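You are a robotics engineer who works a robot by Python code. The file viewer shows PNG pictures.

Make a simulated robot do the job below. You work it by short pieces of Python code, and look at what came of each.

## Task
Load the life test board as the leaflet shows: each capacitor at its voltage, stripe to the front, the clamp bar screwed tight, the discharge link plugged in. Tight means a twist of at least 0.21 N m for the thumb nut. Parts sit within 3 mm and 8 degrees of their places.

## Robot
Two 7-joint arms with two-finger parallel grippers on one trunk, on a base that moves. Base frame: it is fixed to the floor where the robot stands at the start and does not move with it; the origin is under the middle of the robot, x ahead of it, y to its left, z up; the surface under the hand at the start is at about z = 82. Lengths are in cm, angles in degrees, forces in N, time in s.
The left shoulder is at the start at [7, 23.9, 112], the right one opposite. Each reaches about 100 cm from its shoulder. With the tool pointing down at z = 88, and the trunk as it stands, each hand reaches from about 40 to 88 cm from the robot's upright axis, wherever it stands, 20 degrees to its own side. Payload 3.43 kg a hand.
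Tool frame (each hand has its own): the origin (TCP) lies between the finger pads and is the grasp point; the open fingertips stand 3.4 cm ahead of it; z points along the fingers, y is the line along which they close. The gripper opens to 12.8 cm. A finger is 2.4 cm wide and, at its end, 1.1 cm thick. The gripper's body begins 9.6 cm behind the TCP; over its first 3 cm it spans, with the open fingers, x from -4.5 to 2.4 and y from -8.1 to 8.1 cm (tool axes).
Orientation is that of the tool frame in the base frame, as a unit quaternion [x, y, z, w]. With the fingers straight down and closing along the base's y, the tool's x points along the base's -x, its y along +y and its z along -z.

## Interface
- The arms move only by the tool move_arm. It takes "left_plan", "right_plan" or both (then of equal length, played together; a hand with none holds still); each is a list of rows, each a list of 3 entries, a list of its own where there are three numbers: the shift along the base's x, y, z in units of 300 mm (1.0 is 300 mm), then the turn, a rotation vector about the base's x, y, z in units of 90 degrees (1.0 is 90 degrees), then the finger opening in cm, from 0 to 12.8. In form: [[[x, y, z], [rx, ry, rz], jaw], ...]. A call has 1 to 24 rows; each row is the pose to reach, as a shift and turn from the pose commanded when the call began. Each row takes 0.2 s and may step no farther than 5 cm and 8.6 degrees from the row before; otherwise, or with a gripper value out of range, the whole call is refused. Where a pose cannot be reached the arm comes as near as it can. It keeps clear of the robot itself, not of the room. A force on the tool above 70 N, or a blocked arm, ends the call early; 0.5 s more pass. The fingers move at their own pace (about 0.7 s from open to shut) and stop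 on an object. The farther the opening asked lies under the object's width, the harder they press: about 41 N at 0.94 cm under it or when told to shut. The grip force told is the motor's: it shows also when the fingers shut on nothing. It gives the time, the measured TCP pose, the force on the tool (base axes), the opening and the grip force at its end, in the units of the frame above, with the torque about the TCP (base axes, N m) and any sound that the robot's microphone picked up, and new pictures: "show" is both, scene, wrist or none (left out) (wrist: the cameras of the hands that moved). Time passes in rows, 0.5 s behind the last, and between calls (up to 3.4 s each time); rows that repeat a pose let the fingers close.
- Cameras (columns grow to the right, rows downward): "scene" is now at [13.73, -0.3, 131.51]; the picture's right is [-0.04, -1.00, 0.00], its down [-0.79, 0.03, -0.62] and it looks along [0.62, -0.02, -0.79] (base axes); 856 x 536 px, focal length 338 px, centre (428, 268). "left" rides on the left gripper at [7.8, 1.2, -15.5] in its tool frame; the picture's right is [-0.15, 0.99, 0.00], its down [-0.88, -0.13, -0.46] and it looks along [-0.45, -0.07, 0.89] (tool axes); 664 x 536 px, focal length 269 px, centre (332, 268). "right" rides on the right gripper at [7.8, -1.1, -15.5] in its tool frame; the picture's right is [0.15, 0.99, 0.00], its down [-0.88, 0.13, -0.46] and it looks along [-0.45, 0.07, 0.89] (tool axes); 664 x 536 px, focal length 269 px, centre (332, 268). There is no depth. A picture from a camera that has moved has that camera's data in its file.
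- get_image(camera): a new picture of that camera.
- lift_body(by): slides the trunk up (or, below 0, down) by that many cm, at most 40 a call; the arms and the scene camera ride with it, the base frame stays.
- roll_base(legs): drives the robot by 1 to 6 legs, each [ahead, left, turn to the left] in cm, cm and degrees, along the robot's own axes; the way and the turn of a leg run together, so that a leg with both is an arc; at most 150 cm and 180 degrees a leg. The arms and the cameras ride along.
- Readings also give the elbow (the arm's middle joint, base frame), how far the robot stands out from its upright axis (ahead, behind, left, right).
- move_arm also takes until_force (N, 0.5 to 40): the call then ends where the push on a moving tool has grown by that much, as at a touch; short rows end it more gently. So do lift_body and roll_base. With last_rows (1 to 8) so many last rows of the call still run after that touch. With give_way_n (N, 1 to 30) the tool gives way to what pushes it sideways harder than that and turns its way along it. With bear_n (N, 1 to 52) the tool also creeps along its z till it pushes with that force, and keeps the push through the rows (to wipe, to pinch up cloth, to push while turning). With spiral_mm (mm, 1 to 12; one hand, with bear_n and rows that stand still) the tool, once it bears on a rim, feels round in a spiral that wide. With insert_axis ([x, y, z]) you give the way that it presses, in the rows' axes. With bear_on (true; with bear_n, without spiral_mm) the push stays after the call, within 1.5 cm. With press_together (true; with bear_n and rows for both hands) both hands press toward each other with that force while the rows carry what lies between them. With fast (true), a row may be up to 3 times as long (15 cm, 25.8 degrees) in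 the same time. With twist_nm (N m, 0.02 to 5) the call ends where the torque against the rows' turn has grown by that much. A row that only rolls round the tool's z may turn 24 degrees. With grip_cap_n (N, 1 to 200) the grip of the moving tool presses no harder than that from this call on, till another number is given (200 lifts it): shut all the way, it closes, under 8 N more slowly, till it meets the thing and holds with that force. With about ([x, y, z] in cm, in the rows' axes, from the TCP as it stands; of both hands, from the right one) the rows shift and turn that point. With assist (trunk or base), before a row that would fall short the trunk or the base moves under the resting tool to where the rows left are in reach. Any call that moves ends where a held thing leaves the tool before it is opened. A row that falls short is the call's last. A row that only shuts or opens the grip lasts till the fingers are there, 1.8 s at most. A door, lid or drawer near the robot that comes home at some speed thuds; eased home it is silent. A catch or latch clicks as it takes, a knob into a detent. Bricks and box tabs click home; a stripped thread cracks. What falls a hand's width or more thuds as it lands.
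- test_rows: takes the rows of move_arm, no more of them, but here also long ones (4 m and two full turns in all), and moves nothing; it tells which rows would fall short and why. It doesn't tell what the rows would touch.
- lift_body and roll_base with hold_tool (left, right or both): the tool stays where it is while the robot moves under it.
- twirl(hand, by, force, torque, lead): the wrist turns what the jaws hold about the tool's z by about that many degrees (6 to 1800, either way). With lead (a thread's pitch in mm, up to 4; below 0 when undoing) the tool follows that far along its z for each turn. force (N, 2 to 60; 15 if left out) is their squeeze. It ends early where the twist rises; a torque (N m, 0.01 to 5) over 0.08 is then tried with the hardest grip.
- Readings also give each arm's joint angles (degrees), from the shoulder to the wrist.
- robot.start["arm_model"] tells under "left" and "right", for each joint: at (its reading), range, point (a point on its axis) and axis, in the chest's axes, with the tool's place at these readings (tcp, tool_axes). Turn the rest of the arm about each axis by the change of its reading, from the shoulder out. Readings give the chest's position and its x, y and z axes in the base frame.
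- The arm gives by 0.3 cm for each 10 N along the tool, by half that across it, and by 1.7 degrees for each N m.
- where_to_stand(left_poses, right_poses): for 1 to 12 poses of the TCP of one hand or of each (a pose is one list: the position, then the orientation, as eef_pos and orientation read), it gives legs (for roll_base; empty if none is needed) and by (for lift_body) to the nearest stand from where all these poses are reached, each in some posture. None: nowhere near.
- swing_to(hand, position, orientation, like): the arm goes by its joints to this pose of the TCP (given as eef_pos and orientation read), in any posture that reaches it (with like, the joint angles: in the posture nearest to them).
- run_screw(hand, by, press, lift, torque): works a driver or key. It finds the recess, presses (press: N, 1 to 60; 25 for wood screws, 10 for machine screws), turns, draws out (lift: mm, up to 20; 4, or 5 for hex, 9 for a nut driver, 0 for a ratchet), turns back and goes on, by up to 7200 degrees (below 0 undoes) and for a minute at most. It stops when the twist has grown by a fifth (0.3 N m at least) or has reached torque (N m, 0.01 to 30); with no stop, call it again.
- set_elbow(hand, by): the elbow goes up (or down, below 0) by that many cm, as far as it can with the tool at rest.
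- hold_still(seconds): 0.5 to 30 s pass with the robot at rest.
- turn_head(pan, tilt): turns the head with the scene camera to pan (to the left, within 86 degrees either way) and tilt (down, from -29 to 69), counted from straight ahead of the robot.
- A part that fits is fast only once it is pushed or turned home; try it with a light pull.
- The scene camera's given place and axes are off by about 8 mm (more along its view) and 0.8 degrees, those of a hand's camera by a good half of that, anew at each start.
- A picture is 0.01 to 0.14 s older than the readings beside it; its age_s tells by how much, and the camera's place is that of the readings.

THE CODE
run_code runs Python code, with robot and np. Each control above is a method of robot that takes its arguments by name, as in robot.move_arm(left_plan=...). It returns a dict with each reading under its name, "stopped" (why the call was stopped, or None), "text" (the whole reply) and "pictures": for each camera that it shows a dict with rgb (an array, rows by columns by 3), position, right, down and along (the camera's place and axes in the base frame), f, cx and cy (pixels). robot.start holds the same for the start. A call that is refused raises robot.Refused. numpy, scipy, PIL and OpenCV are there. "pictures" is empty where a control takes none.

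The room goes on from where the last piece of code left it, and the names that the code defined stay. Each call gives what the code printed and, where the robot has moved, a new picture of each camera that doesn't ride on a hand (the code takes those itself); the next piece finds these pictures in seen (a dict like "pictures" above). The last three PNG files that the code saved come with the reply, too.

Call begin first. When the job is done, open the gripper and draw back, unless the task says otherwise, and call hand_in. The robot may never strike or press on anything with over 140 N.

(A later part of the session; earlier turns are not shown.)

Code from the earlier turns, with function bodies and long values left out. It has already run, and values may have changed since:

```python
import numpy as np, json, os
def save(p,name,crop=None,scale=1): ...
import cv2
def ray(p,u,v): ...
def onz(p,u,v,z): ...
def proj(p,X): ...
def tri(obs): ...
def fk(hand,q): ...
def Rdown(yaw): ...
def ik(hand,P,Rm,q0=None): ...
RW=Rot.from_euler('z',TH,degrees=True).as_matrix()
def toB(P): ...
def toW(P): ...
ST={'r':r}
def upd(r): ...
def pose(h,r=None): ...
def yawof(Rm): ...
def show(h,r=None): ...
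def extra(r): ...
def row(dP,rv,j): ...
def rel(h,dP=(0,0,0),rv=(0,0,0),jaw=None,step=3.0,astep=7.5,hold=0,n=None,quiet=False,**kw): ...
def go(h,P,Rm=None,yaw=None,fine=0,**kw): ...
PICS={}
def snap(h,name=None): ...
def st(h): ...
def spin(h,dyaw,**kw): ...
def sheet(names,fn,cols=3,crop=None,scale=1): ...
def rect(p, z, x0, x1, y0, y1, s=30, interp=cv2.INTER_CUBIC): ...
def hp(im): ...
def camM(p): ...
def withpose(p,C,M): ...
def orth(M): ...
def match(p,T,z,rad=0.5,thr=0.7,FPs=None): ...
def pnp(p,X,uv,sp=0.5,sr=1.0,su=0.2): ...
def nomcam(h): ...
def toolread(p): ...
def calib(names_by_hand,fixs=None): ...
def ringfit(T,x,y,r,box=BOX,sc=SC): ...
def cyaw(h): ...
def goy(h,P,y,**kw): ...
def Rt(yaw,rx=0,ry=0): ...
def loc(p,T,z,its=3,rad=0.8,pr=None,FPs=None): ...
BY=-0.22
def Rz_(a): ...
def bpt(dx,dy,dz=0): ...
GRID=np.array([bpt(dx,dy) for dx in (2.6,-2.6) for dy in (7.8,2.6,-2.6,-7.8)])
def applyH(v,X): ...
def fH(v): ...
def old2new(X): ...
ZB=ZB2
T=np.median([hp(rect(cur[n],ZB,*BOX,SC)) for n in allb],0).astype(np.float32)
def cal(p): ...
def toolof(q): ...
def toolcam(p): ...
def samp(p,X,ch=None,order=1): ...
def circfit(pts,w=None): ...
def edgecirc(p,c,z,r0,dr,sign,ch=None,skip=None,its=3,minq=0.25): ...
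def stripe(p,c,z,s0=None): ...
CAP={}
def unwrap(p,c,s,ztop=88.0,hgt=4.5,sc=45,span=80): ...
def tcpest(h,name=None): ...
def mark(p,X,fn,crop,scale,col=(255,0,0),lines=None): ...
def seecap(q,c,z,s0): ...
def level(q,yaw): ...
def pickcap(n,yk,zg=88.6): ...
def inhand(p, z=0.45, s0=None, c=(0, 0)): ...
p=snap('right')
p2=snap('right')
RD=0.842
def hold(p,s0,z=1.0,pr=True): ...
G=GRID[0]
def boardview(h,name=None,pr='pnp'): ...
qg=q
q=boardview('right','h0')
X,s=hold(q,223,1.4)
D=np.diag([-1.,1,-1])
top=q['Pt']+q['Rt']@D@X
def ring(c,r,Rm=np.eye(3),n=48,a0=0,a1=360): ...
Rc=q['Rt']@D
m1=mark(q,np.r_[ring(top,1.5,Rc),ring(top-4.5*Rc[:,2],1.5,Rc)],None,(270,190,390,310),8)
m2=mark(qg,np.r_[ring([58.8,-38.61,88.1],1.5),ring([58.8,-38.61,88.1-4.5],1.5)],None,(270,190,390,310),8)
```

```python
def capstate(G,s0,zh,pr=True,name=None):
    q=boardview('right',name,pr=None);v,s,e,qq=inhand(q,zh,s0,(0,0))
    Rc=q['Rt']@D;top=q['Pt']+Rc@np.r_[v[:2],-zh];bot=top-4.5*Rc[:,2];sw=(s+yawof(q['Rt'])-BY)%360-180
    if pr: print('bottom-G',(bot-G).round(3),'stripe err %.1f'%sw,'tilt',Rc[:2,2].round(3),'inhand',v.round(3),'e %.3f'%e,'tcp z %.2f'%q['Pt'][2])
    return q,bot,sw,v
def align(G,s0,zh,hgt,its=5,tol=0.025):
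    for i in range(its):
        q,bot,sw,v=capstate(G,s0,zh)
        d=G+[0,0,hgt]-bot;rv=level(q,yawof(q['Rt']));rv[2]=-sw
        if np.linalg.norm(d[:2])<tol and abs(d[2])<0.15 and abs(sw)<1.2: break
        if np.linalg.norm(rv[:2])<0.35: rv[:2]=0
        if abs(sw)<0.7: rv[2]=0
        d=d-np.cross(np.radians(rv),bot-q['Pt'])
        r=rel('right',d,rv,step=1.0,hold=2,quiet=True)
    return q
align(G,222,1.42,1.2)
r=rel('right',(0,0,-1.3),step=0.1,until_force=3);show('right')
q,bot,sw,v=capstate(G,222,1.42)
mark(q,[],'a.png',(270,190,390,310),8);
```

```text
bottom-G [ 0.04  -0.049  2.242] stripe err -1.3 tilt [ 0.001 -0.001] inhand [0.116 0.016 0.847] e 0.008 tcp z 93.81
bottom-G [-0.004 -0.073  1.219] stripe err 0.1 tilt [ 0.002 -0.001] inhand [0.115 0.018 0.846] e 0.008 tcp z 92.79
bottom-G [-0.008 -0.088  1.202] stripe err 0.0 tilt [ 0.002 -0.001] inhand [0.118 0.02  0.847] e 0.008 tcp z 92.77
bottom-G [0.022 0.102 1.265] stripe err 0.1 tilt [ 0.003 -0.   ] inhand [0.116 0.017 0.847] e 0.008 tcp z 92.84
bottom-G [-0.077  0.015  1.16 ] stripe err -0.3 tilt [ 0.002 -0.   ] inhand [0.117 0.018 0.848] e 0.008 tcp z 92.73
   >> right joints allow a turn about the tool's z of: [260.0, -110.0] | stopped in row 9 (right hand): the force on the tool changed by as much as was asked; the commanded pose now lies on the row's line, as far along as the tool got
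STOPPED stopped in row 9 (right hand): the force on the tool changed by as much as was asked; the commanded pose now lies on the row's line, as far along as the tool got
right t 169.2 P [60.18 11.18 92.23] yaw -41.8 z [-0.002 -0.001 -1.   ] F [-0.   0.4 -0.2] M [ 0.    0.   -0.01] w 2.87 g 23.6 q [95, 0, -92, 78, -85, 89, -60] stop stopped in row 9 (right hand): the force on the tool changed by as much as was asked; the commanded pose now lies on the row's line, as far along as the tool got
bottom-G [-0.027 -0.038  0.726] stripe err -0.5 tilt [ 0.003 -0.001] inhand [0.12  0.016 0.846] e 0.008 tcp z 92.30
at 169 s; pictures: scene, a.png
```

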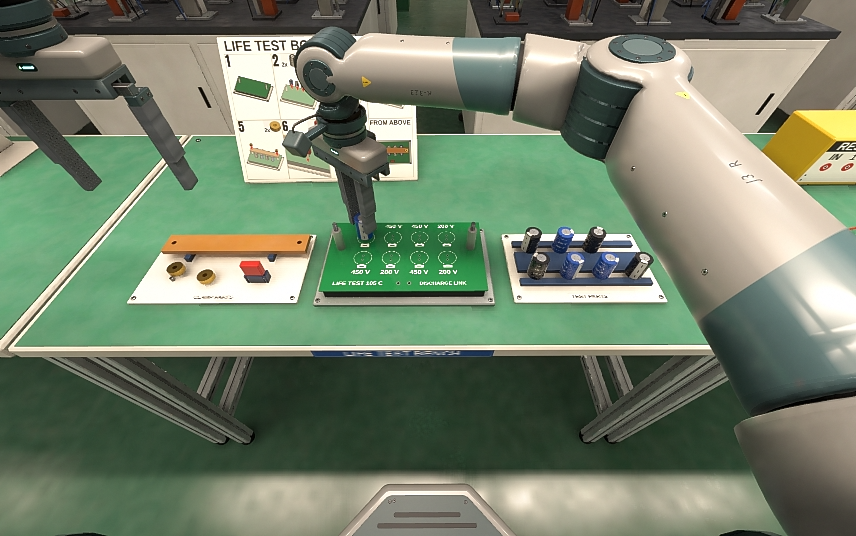

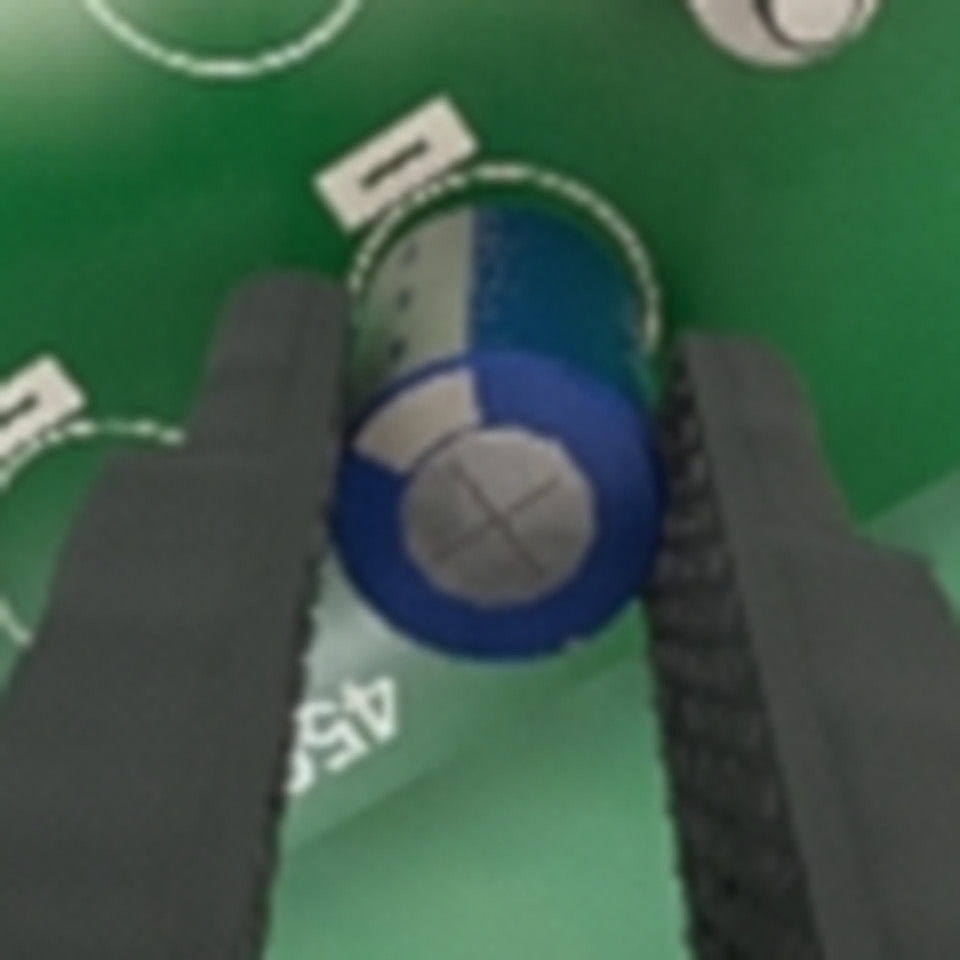

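```python
for i in range(4):
    r=rel('right',(0,0,-0.12),hold=3,quiet=True);show('right');q,bot,sw,v=capstate(G,222,1.42)
    if r['right_ft_force'][2]>10: break
mark(q,[],'a.png',(270,190,390,310),8);
```

```text
right t 170.0 P [60.18 11.21 92.23] yaw -41.8 z [-0.003 -0.005 -1.   ] F [-0.3 -2.3  2.6] M [-0.14  0.02 -0.02] w 2.87 g 24.0 q [95, 0, -92, 78, -85, 89, -60] stop None
bottom-G [-0.029 -0.03   0.728] stripe err -0.5 tilt [0.003 0.003] inhand [0.12  0.014 0.846] e 0.007 tcp z 92.30
right t 170.9 P [60.18 11.21 92.23] yaw -41.8 z [-0.003 -0.005 -1.   ] F [-0.6 -2.2  3. ] M [-0.13  0.04 -0.03] w 2.87 g 23.8 q [95, 0, -92, 78, -85, 89, -60] stop None
bottom-G [-0.027 -0.027  0.727] stripe err -0.3 tilt [0.003 0.004] inhand [0.121 0.016 0.846] e 0.008 tcp z 92.30
right t 171.8 P [60.19 11.24 92.2 ] yaw -41.8 z [-0.002 -0.001 -1.   ] F [ 0.3 -1.2  4. ] M [-0.06 -0.03 -0.08] w 2.87 g 23.7 q [95, 0, -92, 78, -85, 89, -60] stop None
bottom-G [-0.015 -0.031  0.633] stripe err -0.4 tilt [0.002 0.001] inhand [0.121 0.017 0.846] e 0.008 tcp z 92.20
right t 172.7 P [60.14 11.25 92.07] yaw -42.1 z [ 0.  0. -1.] F [-0.1 -0.   5.3] M [-0.03  0.01 -0.13] w 2.87 g 24.0 q [95, 0, -92, 78, -85, 89, -60] stop None
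bottom-G [-0.01  -0.033  0.539] stripe err -0.5 tilt [ 0.002 -0.   ] inhand [0.12  0.018 0.846] e 0.008 tcp z 92.11
at 173 s; pictures: scene, a.png
```

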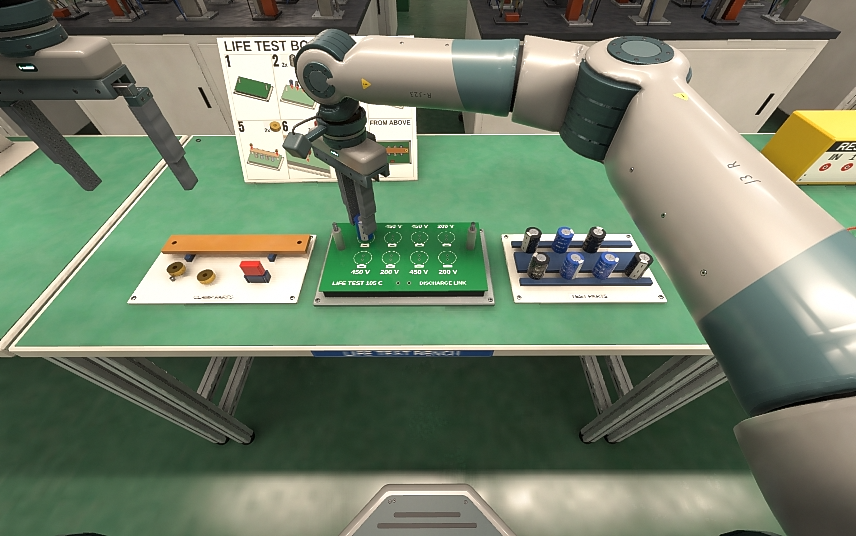

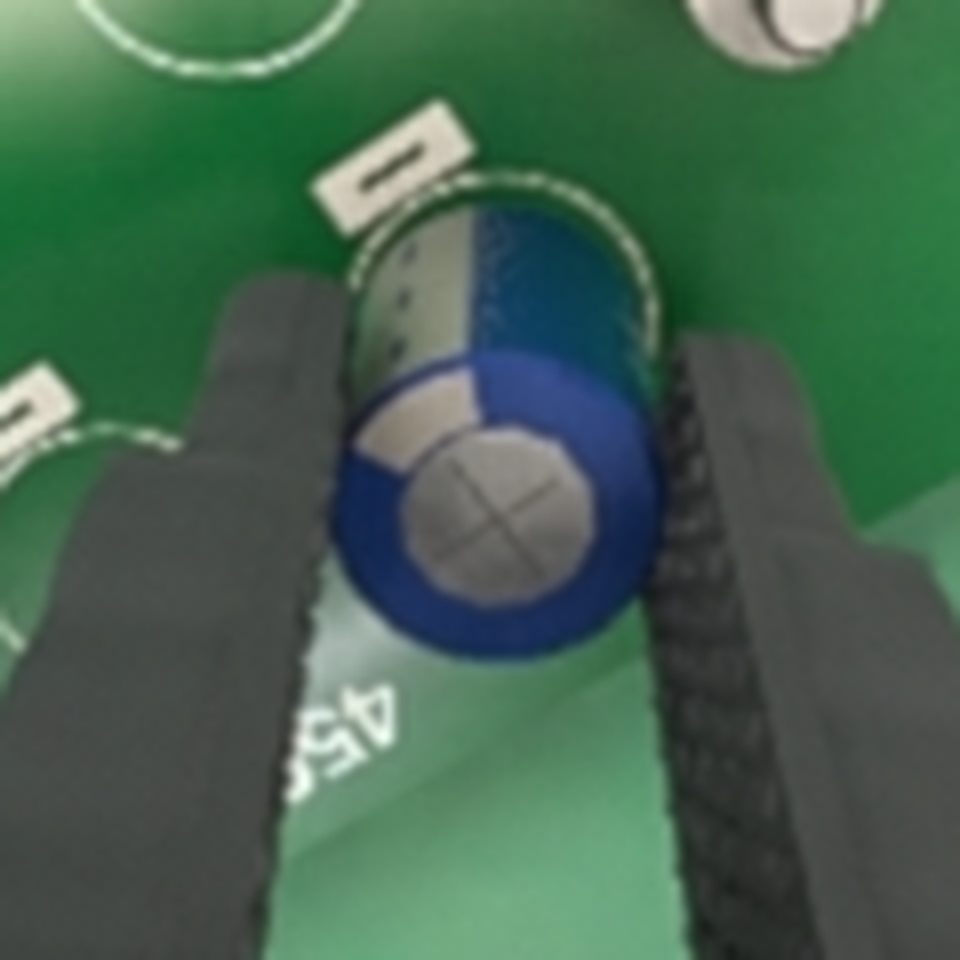

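```python
def extra(r):
    ks=('time_s','left_','right_','trunk travel','robot x','stands out','chest','head pan','left joints allow','right joints allow')
    t=[l for l in r['text'].split('\n') if not l.startswith(ks)]
    if t: print('   >>',' | '.join(t))
for i in range(10):
    r=rel('right',(0,0,-0.14),hold=3);show('right');q,bot,sw,v=capstate(G,222,1.42)
    if r['right_ft_force'][2]>15: break
mark(q,[],'a.png',(270,190,390,310),8);
```

```text
right t 173.6 P [60.17 11.28 92.07] yaw -42.2 z [-0.007 -0.004 -1.   ] F [-3.2 -2.3  8.9] M [-0.13  0.16 -0.12] w 2.87 g 24.0 q [95, 0, -92, 78, -85, 89, -61] stop None
bottom-G [-0.01  -0.031  0.538] stripe err -0.6 tilt [0.006 0.003] inhand [0.12  0.012 0.847] e 0.005 tcp z 92.11
right t 174.5 P [60.14 11.26 92.06] yaw -42.1 z [-0.    -0.002 -1.   ] F [-1.4 -1.5 13.1] M [-0.09  0.06 -0.14] w 2.87 g 24.1 q [95, 0, -92, 78, -85, 89, -60] stop None
bottom-G [-0.009 -0.031  0.525] stripe err -0.4 tilt [0.002 0.001] inhand [0.119 0.016 0.847] e 0.008 tcp z 92.10
right t 175.4 P [60.16 11.19 92.02] yaw -42.1 z [-0.004 -0.001 -1.   ] F [-2.3 -1.  14.3] M [-0.09  0.17 -0.15] w 2.87 g 23.9 q [95, 0, -92, 78, -85, 89, -61] stop None
bottom-G [ 0.012 -0.032  0.473] stripe err -0.3 tilt [ 0.005 -0.   ] inhand [0.123 0.017 0.847] e 0.007 tcp z 92.04
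right t 176.3 P [60.13 11.07 91.89] yaw -42.1 z [-0.002 -0.001 -1.   ] F [-0.9 -1.3 14.2] M [-0.04  0.01 -0.15] w 2.87 g 24.2 q [95, 0, -92, 78, -85, 89, -60] stop None
bottom-G [ 0.022 -0.032  0.337] stripe err -0.6 tilt [ 0.001 -0.   ] inhand [0.121 0.016 0.846] e 0.008 tcp z 91.91
right t 177.2 P [60.09 11.07 91.87] yaw -42.1 z [ 0.004 -0.001 -1.   ] F [ 1.2 -1.  15.2] M [-0.04 -0.11 -0.19] w 2.87 g 23.9 q [95, 0, -92, 78, -85, 89, -60] stop None
bottom-G [ 0.02  -0.032  0.313] stripe err -0.5 tilt [-0.003 -0.   ] inhand [0.122 0.018 0.847] e 0.008 tcp z 91.88
at 177 s; pictures: scene, a.png
```

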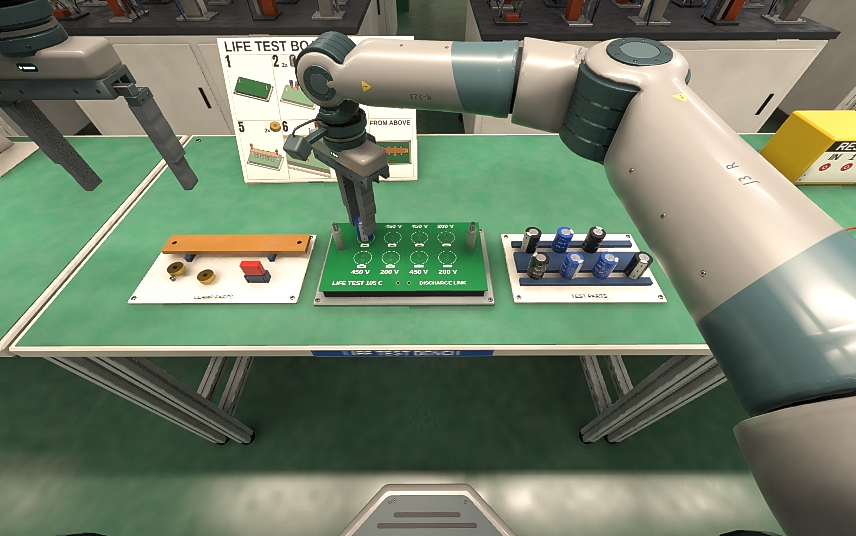

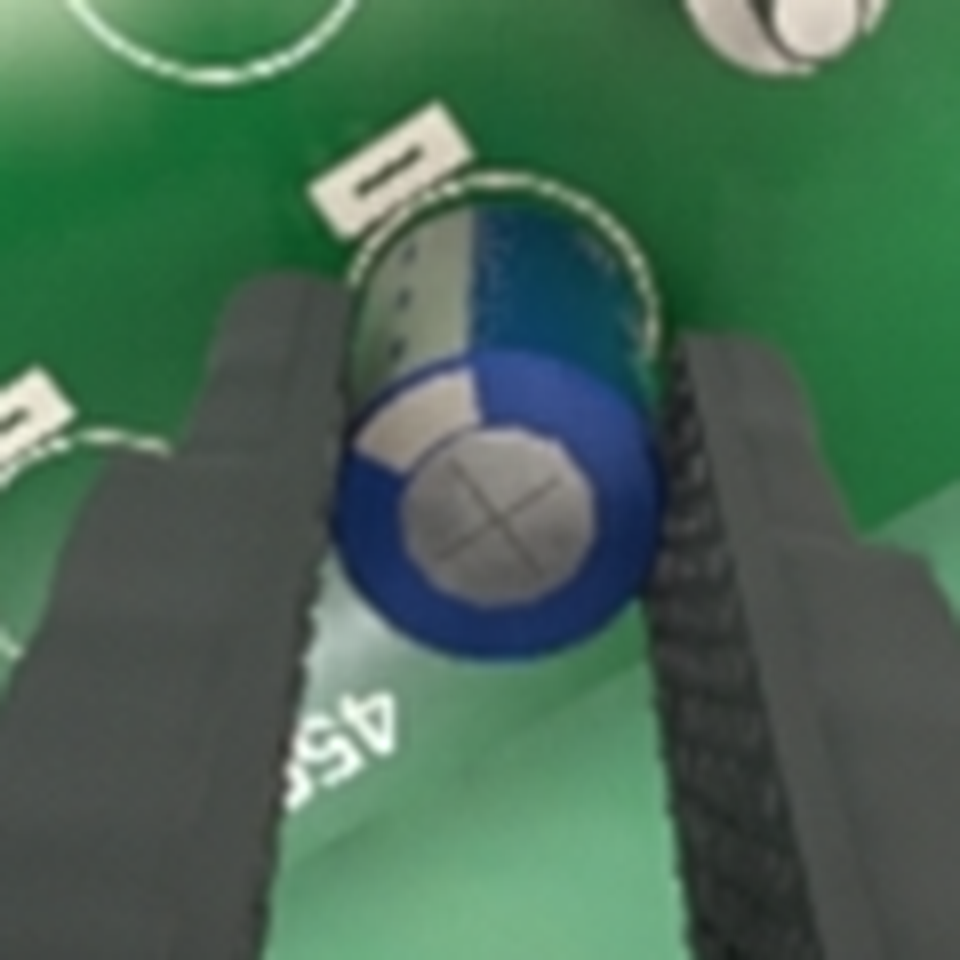

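```python
for i in range(3):
    r=rel('right',(0,0,0),(0,0,-0.6),hold=3);show('right');q,bot,sw,v=capstate(G,222,1.42)
    if r['right_moment'][2]>-0.05: break
for i in range(5):
    r=rel('right',(0,0,-0.12),hold=3);show('right');q,bot,sw,v=capstate(G,222,1.42)
    if r['right_ft_force'][2]>20: break
mark(q,[],'a.png',(270,190,390,310),8);
```

```text
right t 178.1 P [60.14 11.08 91.86] yaw -42.5 z [-0.002 -0.001 -1.   ] F [-0.2 -0.1 12.6] M [-0.07  0.01 -0.17] w 2.87 g 24.2 q [95, 0, -92, 78, -85, 89, -60] stop None
bottom-G [ 0.024 -0.03   0.311] stripe err -0.4 tilt [0.004 0.   ] inhand [0.122 0.018 0.846] e 0.008 tcp z 91.88
right t 179.0 P [60.26 11.16 91.8 ] yaw -43.2 z [-0.003 -0.005 -1.   ] F [-1.5 -1.4 12.1] M [-0.12  0.11 -0.09] w 2.87 g 23.8 q [95, 0, -92, 78, -85, 89, -60] stop None
bottom-G [ 0.028 -0.029  0.271] stripe err -1.6 tilt [0.004 0.004] inhand [0.122 0.017 0.846] e 0.007 tcp z 91.84
right t 179.9 P [60.22 11.16 91.78] yaw -43.5 z [ 0.001 -0.002 -1.   ] F [ 1.  -1.7 12.2] M [-0.16 -0.05 -0.06] w 2.87 g 24.0 q [95, 0, -92, 78, -85, 89, -59] stop None
bottom-G [ 0.023 -0.029  0.254] stripe err -2.0 tilt [-0.001  0.003] inhand [0.123 0.015 0.847] e 0.008 tcp z 91.82
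   >> heard: snap
right t 180.8 P [60.17 11.1  91.58] yaw -43.7 z [-0.001 -0.004 -1.   ] F [-0.8 -2.3  9.7] M [-0.19  0.03 -0.04] w 2.87 g 24.1 q [94, 0, -92, 78, -85, 89, -59] stop None
bottom-G [ 0.032 -0.027 -0.002] stripe err -2.1 tilt [0.002 0.003] inhand [0.121 0.016 0.847] e 0.007 tcp z 91.57
right t 181.7 P [60.16 11.1  91.53] yaw -43.7 z [ 0.001 -0.004 -1.   ] F [ 2.  -2.5 11.9] M [-0.22 -0.04 -0.05] w 2.87 g 23.5 q [94, 0, -92, 78, -85, 89, -59] stop None
bottom-G [ 0.036 -0.026 -0.052] stripe err -2.2 tilt [-0.     0.004] inhand [0.124 0.019 0.845] e 0.005 tcp z 91.52
right t 182.6 P [60.17 11.11 91.53] yaw -43.7 z [ 0.001 -0.004 -1.   ] F [ 0.1 -2.9 14.8] M [-0.22  0.03 -0.05] w 2.87 g 23.5 q [94, 0, -92, 78, -85, 89, -59] stop None
bottom-G [ 0.035 -0.024 -0.051] stripe err -2.0 tilt [0.001 0.004] inhand [0.122 0.017 0.847] e 0.008 tcp z 91.52
right t 183.5 P [60.17 11.11 91.53] yaw -43.7 z [-0.001 -0.004 -1.   ] F [-1.8 -3.8 16.5] M [-0.2   0.04 -0.08] w 2.87 g 23.9 q [94, 0, -92, 78, -85, 89, -59] stop None
bottom-G [ 0.034 -0.024 -0.051] stripe err -1.9 tilt [0.001 0.003] inhand [0.123 0.016 0.847] e 0.008 tcp z 91.52
right t 184.4 P [60.16 11.1  91.53] yaw -43.4 z [ 0.001 -0.004 -1.   ] F [-0.1 -2.5 18.8] M [-0.21  0.04 -0.1 ] w 2.87 g 23.7 q [94, 0, -92, 78, -85, 89, -59] stop None
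bottom-G [ 0.039 -0.02  -0.054] stripe err -2.0 tilt [0.001 0.002] inhand [0.123 0.021 0.845] e 0.008 tcp z 91.52
at 184 s; pictures: scene, a.png
```

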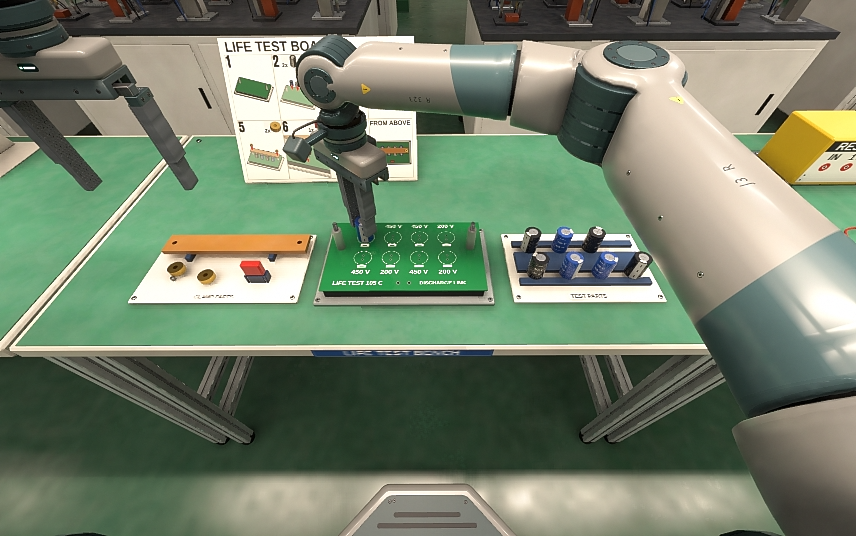

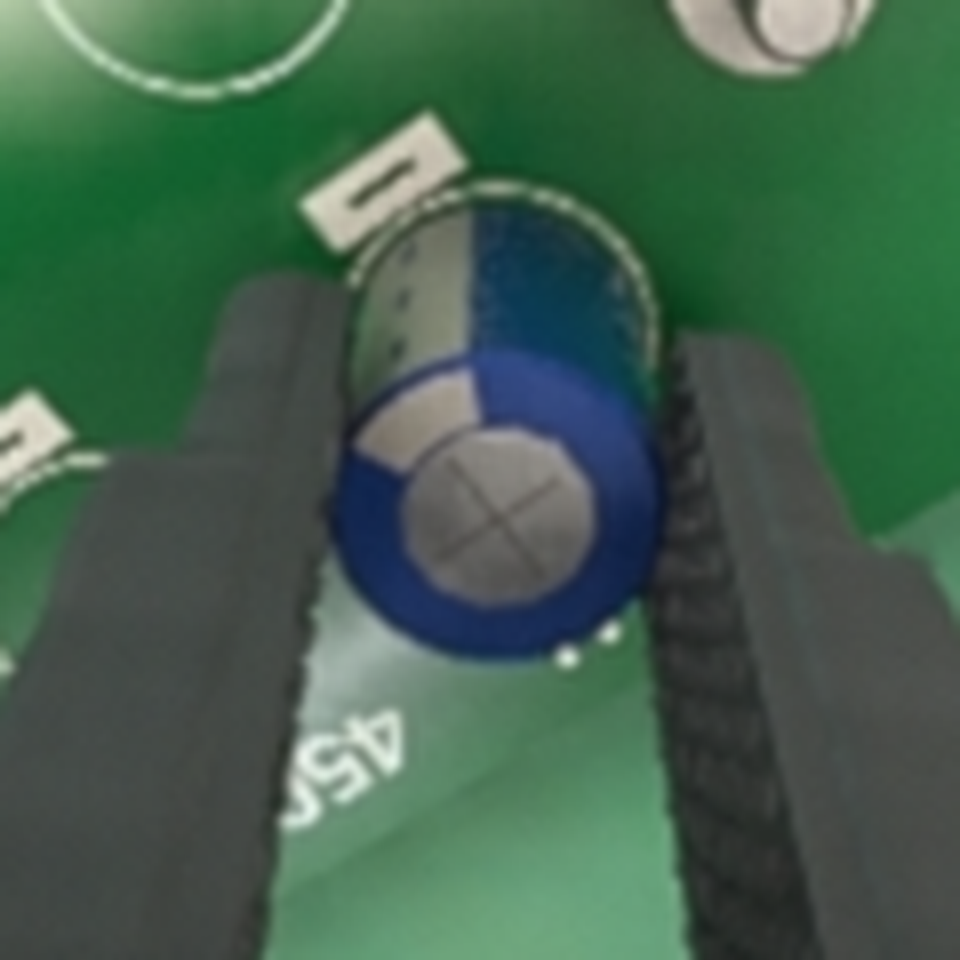

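```python
def unload(h,target=-2.0,its=8):
    for i in range(its):
        F=RW.T@np.array(ST['r'][h+'_ft_force'])
        if F[2]<target+1: break
        rel(h,(0,0,min(0.35,max(0.08,(F[2]-target)*0.025))),hold=3)
    show(h)
unload('right',-3.5);q,bot,sw,v=capstate(G,222,1.37)
rel('right',(0,0,-0.08),hold=1)
rel('right',jaw=3.8,hold=2);show('right')
rel('right',(0,0,3.5),step=1.0);show('right')
q=boardview('right','placed0')
def stripe2(p,c,z,s0):
    a=s0+np.arange(-45,45.01,0.25);rr=np.linspace(1.02,1.3,8)
    X=np.stack([c[0]+np.cos(np.radians(a))[:,None]*rr,c[1]+np.sin(np.radians(a))[:,None]*rr,np.full((len(a),8),z)],-1)
    g=samp(p,X,0,order=3).mean(1);d=np.gradient(cv2.GaussianBlur(g.reshape(-1,1).astype(np.float64),(0,0),3).ravel());es=[]
    for sg in (1,-1):
        i=(sg*d).argmax();w=np.clip(sg*d-0.4*sg*d[i],0,None)*(np.abs(a-a[i])<7);es.append((w*a).sum()/w.sum())
    return (es[0]+es[1])/2%360,es[1]-es[0]
X,r_,s,e,w=seecap(q,G,ZB+4.5,180);print(X-G,r_,s,w,stripe2(q,X,ZB+4.5,180))
for pp in (qg,p2,PICS['h0']):
    v,s,e,qq=inhand(pp,0.42 if pp is qg else 1.37,222);print(s,stripe2(qq,v,-0.42 if pp is qg else -1.37,222))
mark(q,ring(X,1.5),'a.png',(270,170,390,290),8);
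```

```text
right t 189.8 P [60.19 11.08 91.53] yaw -43.4 z [-0.004 -0.001 -1.   ] F [-0.8  0.2 -6.3] M [ 0.01  0.03 -0.07] w 2.87 g 23.4 q [94, 0, -92, 78, -85, 89, -59] stop None
bottom-G [ 0.017 -0.005  0.   ] stripe err -1.9 tilt [ 0.005 -0.001] inhand [0.099 0.016 0.844] e 0.008 tcp z 91.52
right t 191.7 P [60.2  11.08 91.53] yaw -43.4 z [-0.004 -0.001 -1.   ] F [-0.2 -0.8  0.4] M [-0.01  0.03 -0.01] w 3.75 g 0.1 q [94, 0, -92, 78, -85, 89, -59] stop None
right t 193.0 P [60.13 11.07 94.99] yaw -43.4 z [-0.004 -0.001 -1.   ] F [ 0.1 -0.1  0.1] M [-0.02 -0.01  0.03] w 3.75 g 0.1 q [97, 0, -90, 78, -83, 91, -59] stop None
pnp 30 0.05
  tool by board [60.21 11.1  95.01] yaw -43.42 [-0.005  0.001] vs readings [0.06 0.03 0.04]
[0.018 0.016 4.5  ] 0.8428575364032156 179.29986572265625 52.41356 (np.float64(180.21896674636866), np.float64(53.39753876459727))
223.11260986328125 (np.float64(224.97675740845614), np.float64(52.661231579990755))
222.47860717773438 (np.float64(224.58149431460475), np.float64(53.01073355938297))
221.50445556640625 (np.float64(224.46161295895791), np.float64(52.81915772094871))
at 193 s; pictures: scene, a.png
```

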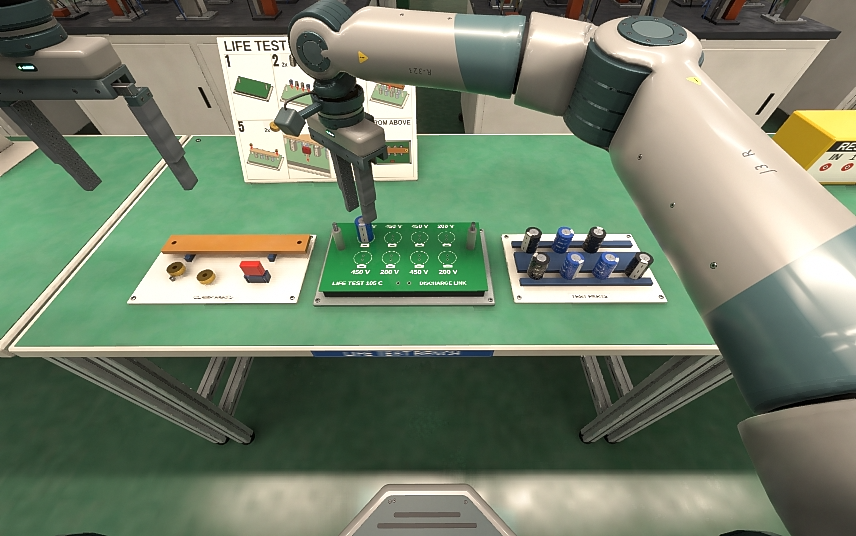

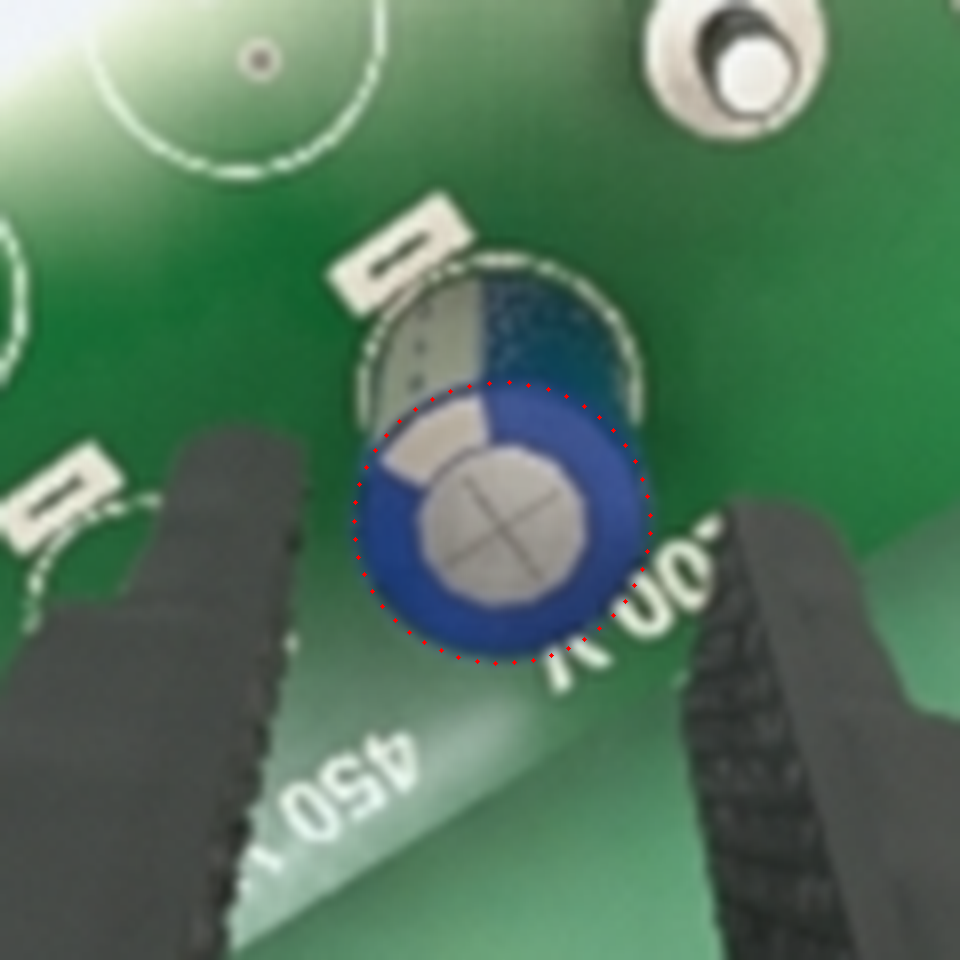

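```python
_stripe1=stripe
def stripe(p,c,z,s0=None): return stripe2(p,c,z,s0)
ZSAFE=99.5
def topick(n,yp):
    yk=yp+CAP[n][4]-180-BY
    while yk>40: yk-=360
    P,_=pose('right')
    if P[2]<ZSAFE-0.5: rel('right',(0,0,ZSAFE-P[2]),quiet=True)
    go('right',[CAP[n][0],CAP[n][1],ZSAFE],jaw=4.6,quiet=True)
    goy('right',[CAP[n][0],CAP[n][1],94],yk,jaw=4.6,hold=1,quiet=True);show('right')
    return pickcap(n,yk)
n='B0';yp=-45
qg=topick(n,yp)
hold(qg,225,0.45)
upd(robot.hold_still(seconds=1.5));show('right');hold(snap('right'),225,0.45)
for i in range(6):
    r=rel('right',(0,0,0.3),hold=2);show('right');hold(snap('right'),225,0.45)
```

```text
right t 199.7 P [ 58.67 -20.57  94.2 ] yaw -105.8 z [ 0.006  0.006 -1.   ] F [-0.9 -0.6  0.7] M [ 0.02 -0.03  0.  ] w 4.54 g 0.0 q [98, 41, -93, 106, -84, 90, -10] stop None
cap [ 58.84 -20.68  88.1 ] r 0.843 s 119.9 e 0.005 d [ 0.18 -0.15 -1.63]
cap [ 58.88 -20.71  88.1 ] r 0.841 s 120.0 e 0.004 d [-0.21  0.07 -3.86]
cap [ 58.89 -20.71  88.1 ] r 0.837 s 119.8 e 0.008 d [ 0.15 -0.09 -0.07]
right t 205.2 P [ 58.82 -20.63  88.62] yaw -105.8 z [-0.007  0.001 -1.   ] F [0.7 0.1 0.1] M [-0.03  0.02 -0.02] w 2.87 g 27.3 q [94, 40, -96, 105, -88, 86, -10] stop None
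gripped [ 58.85 -20.66  88.1 ] 0.8380445733025076 119.79052345624643 in tool [-0.028  0.017  0.531]
in hand [ 0.071  0.025 -0.623] stripe 225.5 e 0.005
right t 206.7 P [ 58.82 -20.65  88.62] yaw -105.8 z [-0.007  0.001 -1.   ] F [-0.1 -0.  -0.1] M [-0.   -0.02  0.01] w 2.87 g 27.8 q [94, 40, -96, 105, -88, 86, -10] stop None
in hand [ 0.069  0.025 -0.62 ] stripe 225.6 e 0.004
right t 207.5 P [ 58.9  -20.63  88.82] yaw -105.8 z [-0.007  0.001 -1.   ] F [ 0.6 -0.3 -0.2] M [-0.02 -0.01 -0.01] w 2.87 g 27.6 q [94, 40, -96, 105, -88, 86, -10] stop None
in hand [ 0.067  0.024 -0.615] stripe 225.5 e 0.005
right t 208.1 P [ 58.95 -20.72  89.05] yaw -105.8 z [-0.007  0.001 -1.   ] F [-0.6 -0.2 -1.4] M [ 0.01  0.   -0.02] w 2.87 g 27.1 q [94, 41, -96, 106, -88, 86, -10] stop None
in hand [ 0.066  0.024 -0.612] stripe 225.5 e 0.005
right t 208.8 P [ 58.81 -20.8   89.4 ] yaw -105.8 z [-0.007  0.001 -1.   ] F [ 0.1 -0.8 -1.2] M [0.06 0.03 0.02] w 2.87 g 27.1 q [94, 41, -95, 106, -87, 87, -10] stop None
in hand [ 0.066  0.025 -0.61 ] stripe 225.5 e 0.005
right t 209.5 P [ 58.94 -20.7   89.71] yaw -105.8 z [-0.007  0.001 -1.   ] F [-0.8 -0.6 -0.4] M [-0.01 -0.   -0.01] w 2.87 g 27.3 q [95, 41, -95, 106, -87, 87, -10] stop None
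in hand [ 0.068  0.026 -0.615] stripe 225.5 e 0.005
right t 210.2 P [ 58.78 -20.86  90.13] yaw -105.7 z [-0.004  0.001 -1.   ] F [-0.1  1.6  0.2] M [0.02 0.01 0.04] w 2.87 g 27.6 q [95, 41, -95, 106, -87, 87, -10] stop None
in hand [ 0.07   0.026 -0.619] stripe 225.5 e 0.006
right t 210.9 P [ 58.8  -20.76  90.35] yaw -105.7 z [-0.004  0.001 -1.   ] F [-0.2 -0.4 -0.9] M [-0.04  0.04  0.01] w 2.87 g 27.3 q [95, 41, -95, 105, -87, 87, -10] stop None
in hand [ 0.069  0.026 -0.62 ] stripe 225.5 e 0.004
at 211 s; pictures: scene
```

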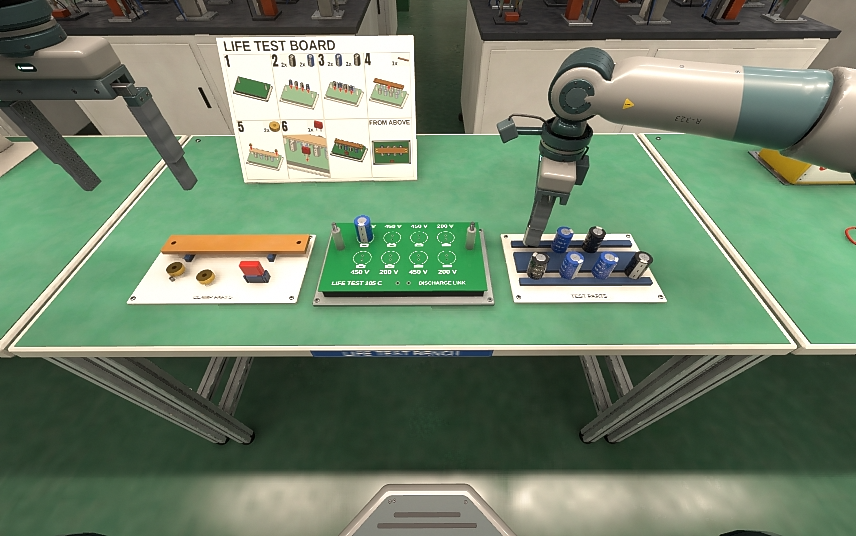

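```python
ZSAFE=100.5
def Fw(h): return RW.T@np.array(ST['r'][h+'_ft_force']),RW.T@np.array(ST['r'][h+'_moment'])
def carry(G,yp,zh):
    h='right';s0=180+BY-yp
    P,_=pose(h);rel(h,(0,0,ZSAFE-P[2]),step=2,quiet=True)
    X,s=hold(snap(h),s0,zh);assert abs(-X[2]-zh)<0.25,'slip'
    y=180+BY-s;y+=360*np.round((yp-y)/360)
    d=y-cyaw(h)
    if abs(d)>20: spin(h,d,quiet=True)
    go(h,[G[0],G[1],ZSAFE],yaw=y,quiet=True)
    q,bot,sw,v=capstate(G,s0,zh)
    r=rel(h,G+[0,0,5.5]-bot,level(q,y),step=1.5,hold=1,quiet=True)
    q,bot,sw,v=capstate(G,s0,zh)
    r=rel(h,G+[0,0,1.3]-bot,step=1.0,hold=1,quiet=True,until_force=5);assert not r['stopped']
    return s0
def insert(G,s0,zh):
    h='right'
    for attempt in range(4):
        align(G,s0,zh,1.05,its=6,tol=0.04)
        snapped=False;miss=False
        for i in range(24):
            F,M=Fw(h);rv=[0,0,0];d=np.array([0,0,-0.14])
            if abs(M[2])>0.09: rv[2]=np.clip(M[2]*4,-0.6,0.6)
            if i>0 and F[2]<1.8 and bot[2]-G[2]>0.8: d[:2]=(G-bot)[:2]*0.6
            elif np.linalg.norm(F[:2])>3: d[:2]=F[:2]*0.01
            r=rel(h,d,rv,hold=3);snapped|='snap' in r['text'];F,M=Fw(h)
            q,bot,sw,v=capstate(G,s0,zh,pr=False);hb=bot[2]-G[2]
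            print('  ',(bot-G).round(3),'%.1f'%sw,'F',F.round(1),'M',M.round(2),'inhand',v.round(3))
            if F[2]>9 and hb>0.68: miss=True;break
            if (snapped and F[2]>13 and hb<0.13) or F[2]>24: break
        if not miss: break
        print('miss');rel(h,(0,0,0.7),hold=1)
    return snapped and hb<0.15
def release(G,s0,zh,name=None):
    h='right';unload(h,-3.0);q,bot,sw,v=capstate(G,s0,zh)
    rel(h,(0,0,-0.08),hold=1)
    rel(h,jaw=3.8,hold=2)
    r=rel(h,(0,0,4.0),step=1.0,until_force=6);show(h)
    q=boardview(h,name,pr=None);X,r_,s,e,w=seecap(q,G,ZB+4.5,180);print('PLACED',(X-G).round(3),'r %.3f stripe %.1f'%(r_,s-BY))
    return q
G=GRID[1];zh=0.55
s0=carry(G,yp,zh)
ok=insert(G,s0,zh);print(ok)
if ok: q=release(G,s0,zh,'placed1')
else: q=boardview('right')
mark(q,[],'a.png',(200,130,460,330),4);
```

```text
in hand [ 0.067  0.026 -0.614] stripe 225.6 e 0.006
bottom-G [-0.255 -0.004  9.678] stripe err 0.3 tilt [-0.003 -0.003] inhand [0.039 0.021 0.856] e 0.004 tcp z 100.38
bottom-G [ 0.201 -0.021  5.647] stripe err 0.2 tilt [ 0.    -0.002] inhand [0.04  0.021 0.855] e 0.005 tcp z 96.35
bottom-G [-0.005 -0.011  1.254] stripe err 0.2 tilt [ 0.002 -0.   ] inhand [0.038 0.022 0.855] e 0.006 tcp z 91.95
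bottom-G [0.144 0.073 1.1  ] stripe err 0.1 tilt [ 0.002 -0.   ] inhand [0.039 0.023 0.855] e 0.004 tcp z 91.80
bottom-G [-0.074 -0.031  1.078] stripe err 0.1 tilt [ 0.001 -0.001] inhand [0.038 0.022 0.854] e 0.005 tcp z 91.78
bottom-G [-0.063 -0.032  1.079] stripe err 0.1 tilt [ 0.002 -0.   ] inhand [0.039 0.022 0.854] e 0.005 tcp z 91.78
bottom-G [0.044 0.064 1.063] stripe err 0.1 tilt [ 0.001 -0.001] inhand [0.039 0.022 0.854] e 0.004 tcp z 91.76
bottom-G [-0.044 -0.042  0.93 ] stripe err 0.2 tilt [ 0.002 -0.   ] inhand [0.038 0.023 0.854] e 0.008 tcp z 91.63
   [ 0.073 -0.052  0.894] 0.2 F [-0.8  0.4 -0.2] M [-0.    0.01  0.02] inhand [0.037 0.023 0.855]
   [ 0.08  -0.063  0.769] 0.1 F [ 0.4  0.7 -0.6] M [0.01 0.   0.01] inhand [0.039 0.023 0.855]
   [ 0.087 -0.029  0.622] 0.2 F [0.4 0.2 0.4] M [0.04 0.   0.02] inhand [0.039 0.023 0.855]
   [ 0.097 -0.027  0.561] 0.1 F [ 0.4 -0.5  1.4] M [0.03 0.03 0.02] inhand [0.039 0.024 0.855]
   [ 0.101 -0.027  0.474] 0.1 F [-1.1 -0.4  3.5] M [0.05 0.01 0.01] inhand [0.039 0.024 0.854]
   [ 0.088 -0.026  0.459] 0.1 F [ 1.6 -0.3  4.6] M [-0.02 -0.07  0.  ] inhand [0.04  0.025 0.855]
   [ 0.079 -0.024  0.413] 0.2 F [ 0.8 -0.3  7.5] M [-0.03 -0.01 -0.01] inhand [0.038 0.024 0.855]
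   [ 0.047 -0.025  0.323] 0.2 F [-0.4  0.2  8.7] M [-0.02  0.04 -0.01] inhand [0.038 0.024 0.854]
   [ 0.05  -0.025  0.284] 0.1 F [-0.   0.1  9.6] M [-0.04  0.07 -0.02] inhand [0.039 0.023 0.854]
   [ 0.053 -0.021  0.234] 0.2 F [-0.7 -2.4 12.4] M [-0.13  0.06  0.06] inhand [0.039 0.024 0.854]
   >> heard: snap
   [ 0.049 -0.023 -0.051] 0.1 F [ 1.1 -0.4  8.6] M [-0.06 -0.03  0.02] inhand [0.039 0.025 0.855]
   [ 0.05  -0.022 -0.089] 0.2 F [-0.9 -2.6 11.4] M [-0.14 -0.01  0.01] inhand [0.039 0.023 0.854]
   [ 0.049 -0.02  -0.09 ] 0.2 F [-1.5 -3.3 12.5] M [-0.11  0.05  0.02] inhand [0.038 0.022 0.855]
   [ 0.049 -0.02  -0.092] 0.2 F [-1.3 -3.3 15.1] M [-0.14  0.02 -0.01] inhand [0.038 0.022 0.854]
True
right t 239.5 P [60.29  5.76 90.64] yaw -45.8 z [-0.006 -0.    -1.   ] F [-1.   0.  -3.1] M [ 0.01 -0.09  0.  ] w 2.87 g 27.0 q [94, 7, -92, 85, -86, 88, -57] stop None
bottom-G [ 0.053 -0.022 -0.094] stripe err 0.3 tilt [ 0.005 -0.001] inhand [0.039 0.026 0.854] e 0.005 tcp z 90.61
right t 243.1 P [60.04  5.9  94.46] yaw -45.7 z [-0.007 -0.004 -1.   ] F [ 0.  -0.5 -0.9] M [0.01 0.01 0.  ] w 3.78 g 0.1 q [96, 7, -90, 85, -84, 91, -57] stop None
PLACED [0.033 0.    4.5  ] r 0.853 stripe 180.2
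at 243 s; pictures: scene, a.png
```

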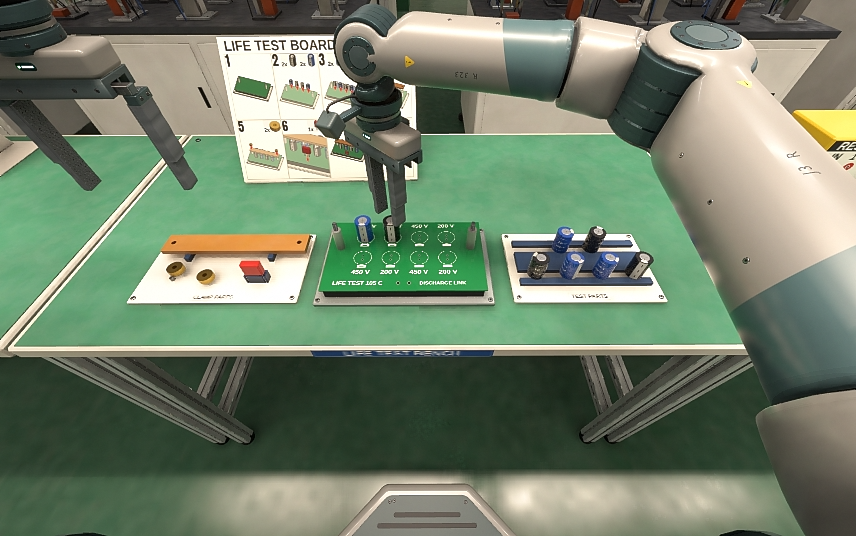

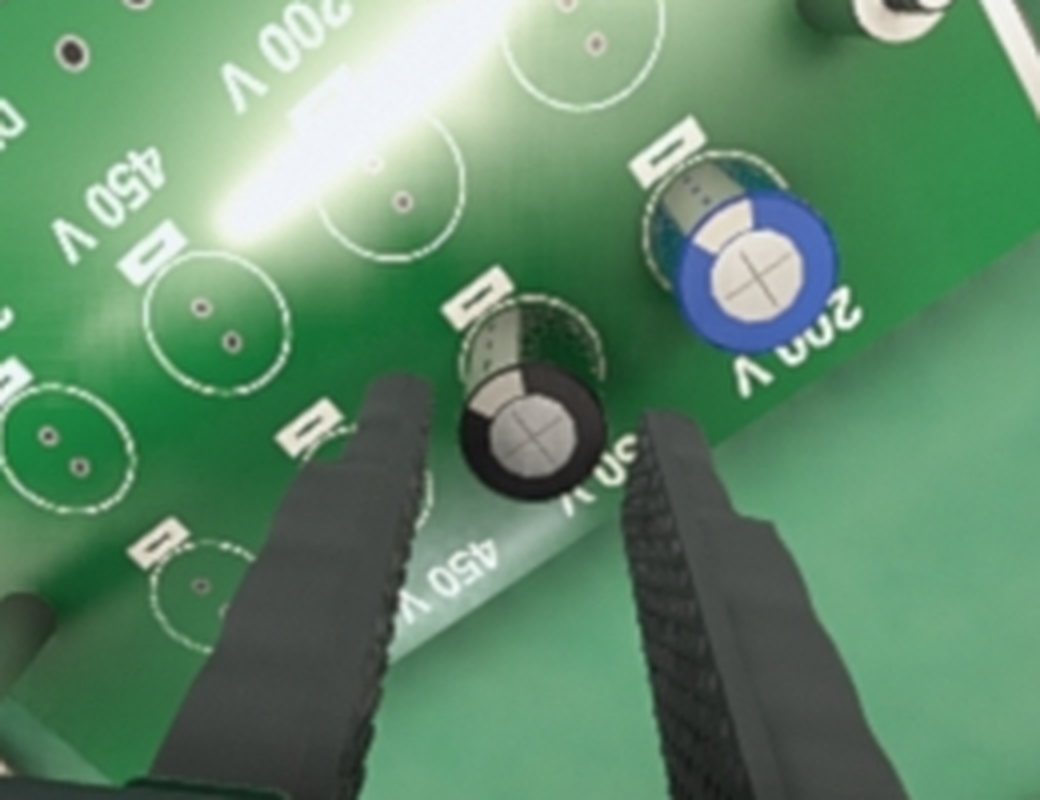

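```python
ZT=88.16
def carry(G,yp,zh,qg):
    h='right';s0=180+BY-yp
    v0,s,e,_=inhand(qg,zh,s0)
    upd(robot.hold_still(seconds=1.0))
    rel(h,(0,0,0.6),step=0.3,hold=1);rel(h,(0,0,1.2),step=0.4,hold=1)
    P,_=pose(h);rel(h,(0,0,ZSAFE-P[2]),step=2)
    v,s,e,_=inhand(snap(h),zh,s0);print('in hand before/after lift',v0,v,s);assert abs(v[0]-v0[0])<0.05,'slip'
    y=180+BY-s;y+=360*np.round((yp-y)/360)
    d=y-cyaw(h)
    if abs(d)>20: spin(h,d)
    go(h,[G[0],G[1],ZSAFE],yaw=y)
    q,bot,sw,v=capstate(G,s0,zh);assert abs(v[0]-v0[0])<0.05,'slip'
    r=rel(h,G+[0,0,5.7]-bot,level(q,y),step=1.5,hold=1,quiet=True)
    q,bot,sw,v=capstate(G,s0,zh)
    r=rel(h,G+[0,0,1.3]-bot,step=1.0,hold=1,quiet=True,until_force=5);assert not r['stopped']
    return s0
def docap(n,k,yp):
    global qg,zh,s0,G,q
    G=GRID[k];qg=topick(n,yp);zh=qg['Pt'][2]-ZT;print('zh',zh)
    s0=carry(G,yp,zh,qg)
    ok=insert(G,s0,zh);print(ok)
    if ok: q=release(G,s0,zh,'placed%d'%k)
    else: q=boardview('right')
    mark(q,[],'a.png',(140,100,520,340),3)
    return ok
docap('B2',2,-45)
```

```text
right t 252.0 P [ 58.79 -32.64  93.52] yaw 105.1 z [ 0.002 -0.001 -1.   ] F [ 0.3 -0.6 -0.4] M [-0.    0.01  0.01] w 4.55 g 0.0 q [102, 53, -100, 104, -83, 88, 126] stop None
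cap [ 58.79 -32.79  88.16] r 0.838 s 330.0 e 0.007 d [ 0.07 -0.16 -1.07]
cap [ 58.73 -32.7   88.16] r 0.842 s 330.0 e 0.005 d [-0.07  0.13 -4.12]
cap [ 58.72 -32.71  88.16] r 0.839 s 330.0 e 0.007 d [ 0.05  0.03 -0.11]
right t 257.1 P [ 58.85 -32.71  88.53] yaw 105.1 z [-0.001 -0.002 -1.   ] F [0.2 0.6 1.1] M [-0.02 -0.01 -0.02] w 2.85 g 23.8 q [98, 53, -102, 104, -87, 84, 126] stop None
gripped [ 58.75 -32.69  88.16] 0.8338544656114965 329.83576284410447 in tool [-0.036  0.016  0.411]
zh 0.4108231129666393
in hand before/after lift [0.037 0.016 0.834] [0.036 0.015 0.834] 224.85519307477082
bottom-G [0.022 0.043 9.86 ] stripe err 0.2 tilt [-0.002 -0.001] inhand [0.038 0.013 0.848] e 0.008 tcp z 100.42
bottom-G [-0.155  0.192  5.588] stripe err 0.2 tilt [-0.001 -0.   ] inhand [0.039 0.014 0.847] e 0.008 tcp z 96.15
bottom-G [ 0.131 -0.161  1.444] stripe err 0.3 tilt [-0. -0.] inhand [0.04  0.014 0.846] e 0.008 tcp z 92.01
bottom-G [-0.083 -0.067  1.019] stripe err 0.3 tilt [0. 0.] inhand [0.039 0.014 0.847] e 0.008 tcp z 91.58
bottom-G [0.009 0.028 1.004] stripe err 0.3 tilt [0. 0.] inhand [0.04  0.015 0.847] e 0.007 tcp z 91.56
   [0.013 0.019 0.889] 0.4 F [ 0.5 -0.7 -0.1] M [-0.01 -0.01  0.  ] inhand [0.039 0.015 0.847]
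   [-0.077  0.021  0.792] 0.3 F [ 0.5  0.  -0.2] M [ 0.05 -0.01 -0.02] inhand [0.039 0.014 0.847]
   [-0.083  0.019  0.667] 0.3 F [-0.1  0.3  2.9] M [-0.01 -0.    0.01] inhand [0.04  0.013 0.848]
   [-0.084  0.021  0.606] 0.3 F [0.2 1.  3.5] M [ 0.01  0.01 -0.01] inhand [0.038 0.014 0.847]
   [-0.085  0.022  0.59 ] 0.3 F [-0.5  0.4  4.2] M [ 0.02  0.01 -0.03] inhand [0.038 0.014 0.847]
   [-0.082  0.017  0.552] 0.3 F [0.3 1.2 6.7] M [ 0.06 -0.04  0.02] inhand [0.04  0.014 0.848]
   [-0.065  0.016  0.515] 0.3 F [0.9 1.8 9.4] M [ 0.07 -0.02 -0.01] inhand [0.04  0.015 0.847]
   [-0.053  0.016  0.414] 0.3 F [-0.1  1.1 10.1] M [ 0.09 -0.02  0.01] inhand [0.039 0.013 0.847]
   [-0.054  0.016  0.399] 0.3 F [-0.4  2.4 11. ] M [ 0.12  0.   -0.04] inhand [0.038 0.013 0.848]
   [-0.053  0.017  0.36 ] 0.3 F [ 1.   2.4 11.4] M [ 0.08 -0.02 -0.02] inhand [0.039 0.015 0.848]
   >> heard: snap
   [-0.051  0.017  0.093] 0.3 F [1.1 2.1 9.9] M [ 0.1  -0.   -0.02] inhand [0.04  0.015 0.847]
   [-0.05   0.016  0.046] 0.3 F [-0.2  1.  13.7] M [0.04 0.01 0.02] inhand [0.041 0.015 0.847]
True
right t 288.3 P [60.12  0.91 90.59] yaw -44.9 z [ 0.001  0.002 -1.   ] F [-0.1  1.6 -7.4] M [0.06 0.03 0.02] w 2.85 g 24.7 q [93, 14, -91, 92, -87, 89, -58] stop None
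bottom-G [-0.049  0.016  0.046] stripe err 0.2 tilt [-0.    -0.001] inhand [0.042 0.014 0.848] e 0.007 tcp z 90.61
right t 292.8 P [60.13  0.66 94.73] yaw -44.9 z [ 0.  0. -1.] F [-0.7  0.1  0. ] M [-0.01 -0.   -0.03] w 3.76 g 0.0 q [96, 14, -89, 91, -84, 92, -58] stop None
PLACED [-0.038  0.006  4.5  ] r 0.850 stripe 180.2
at 293 s; pictures: scene, a.png
```

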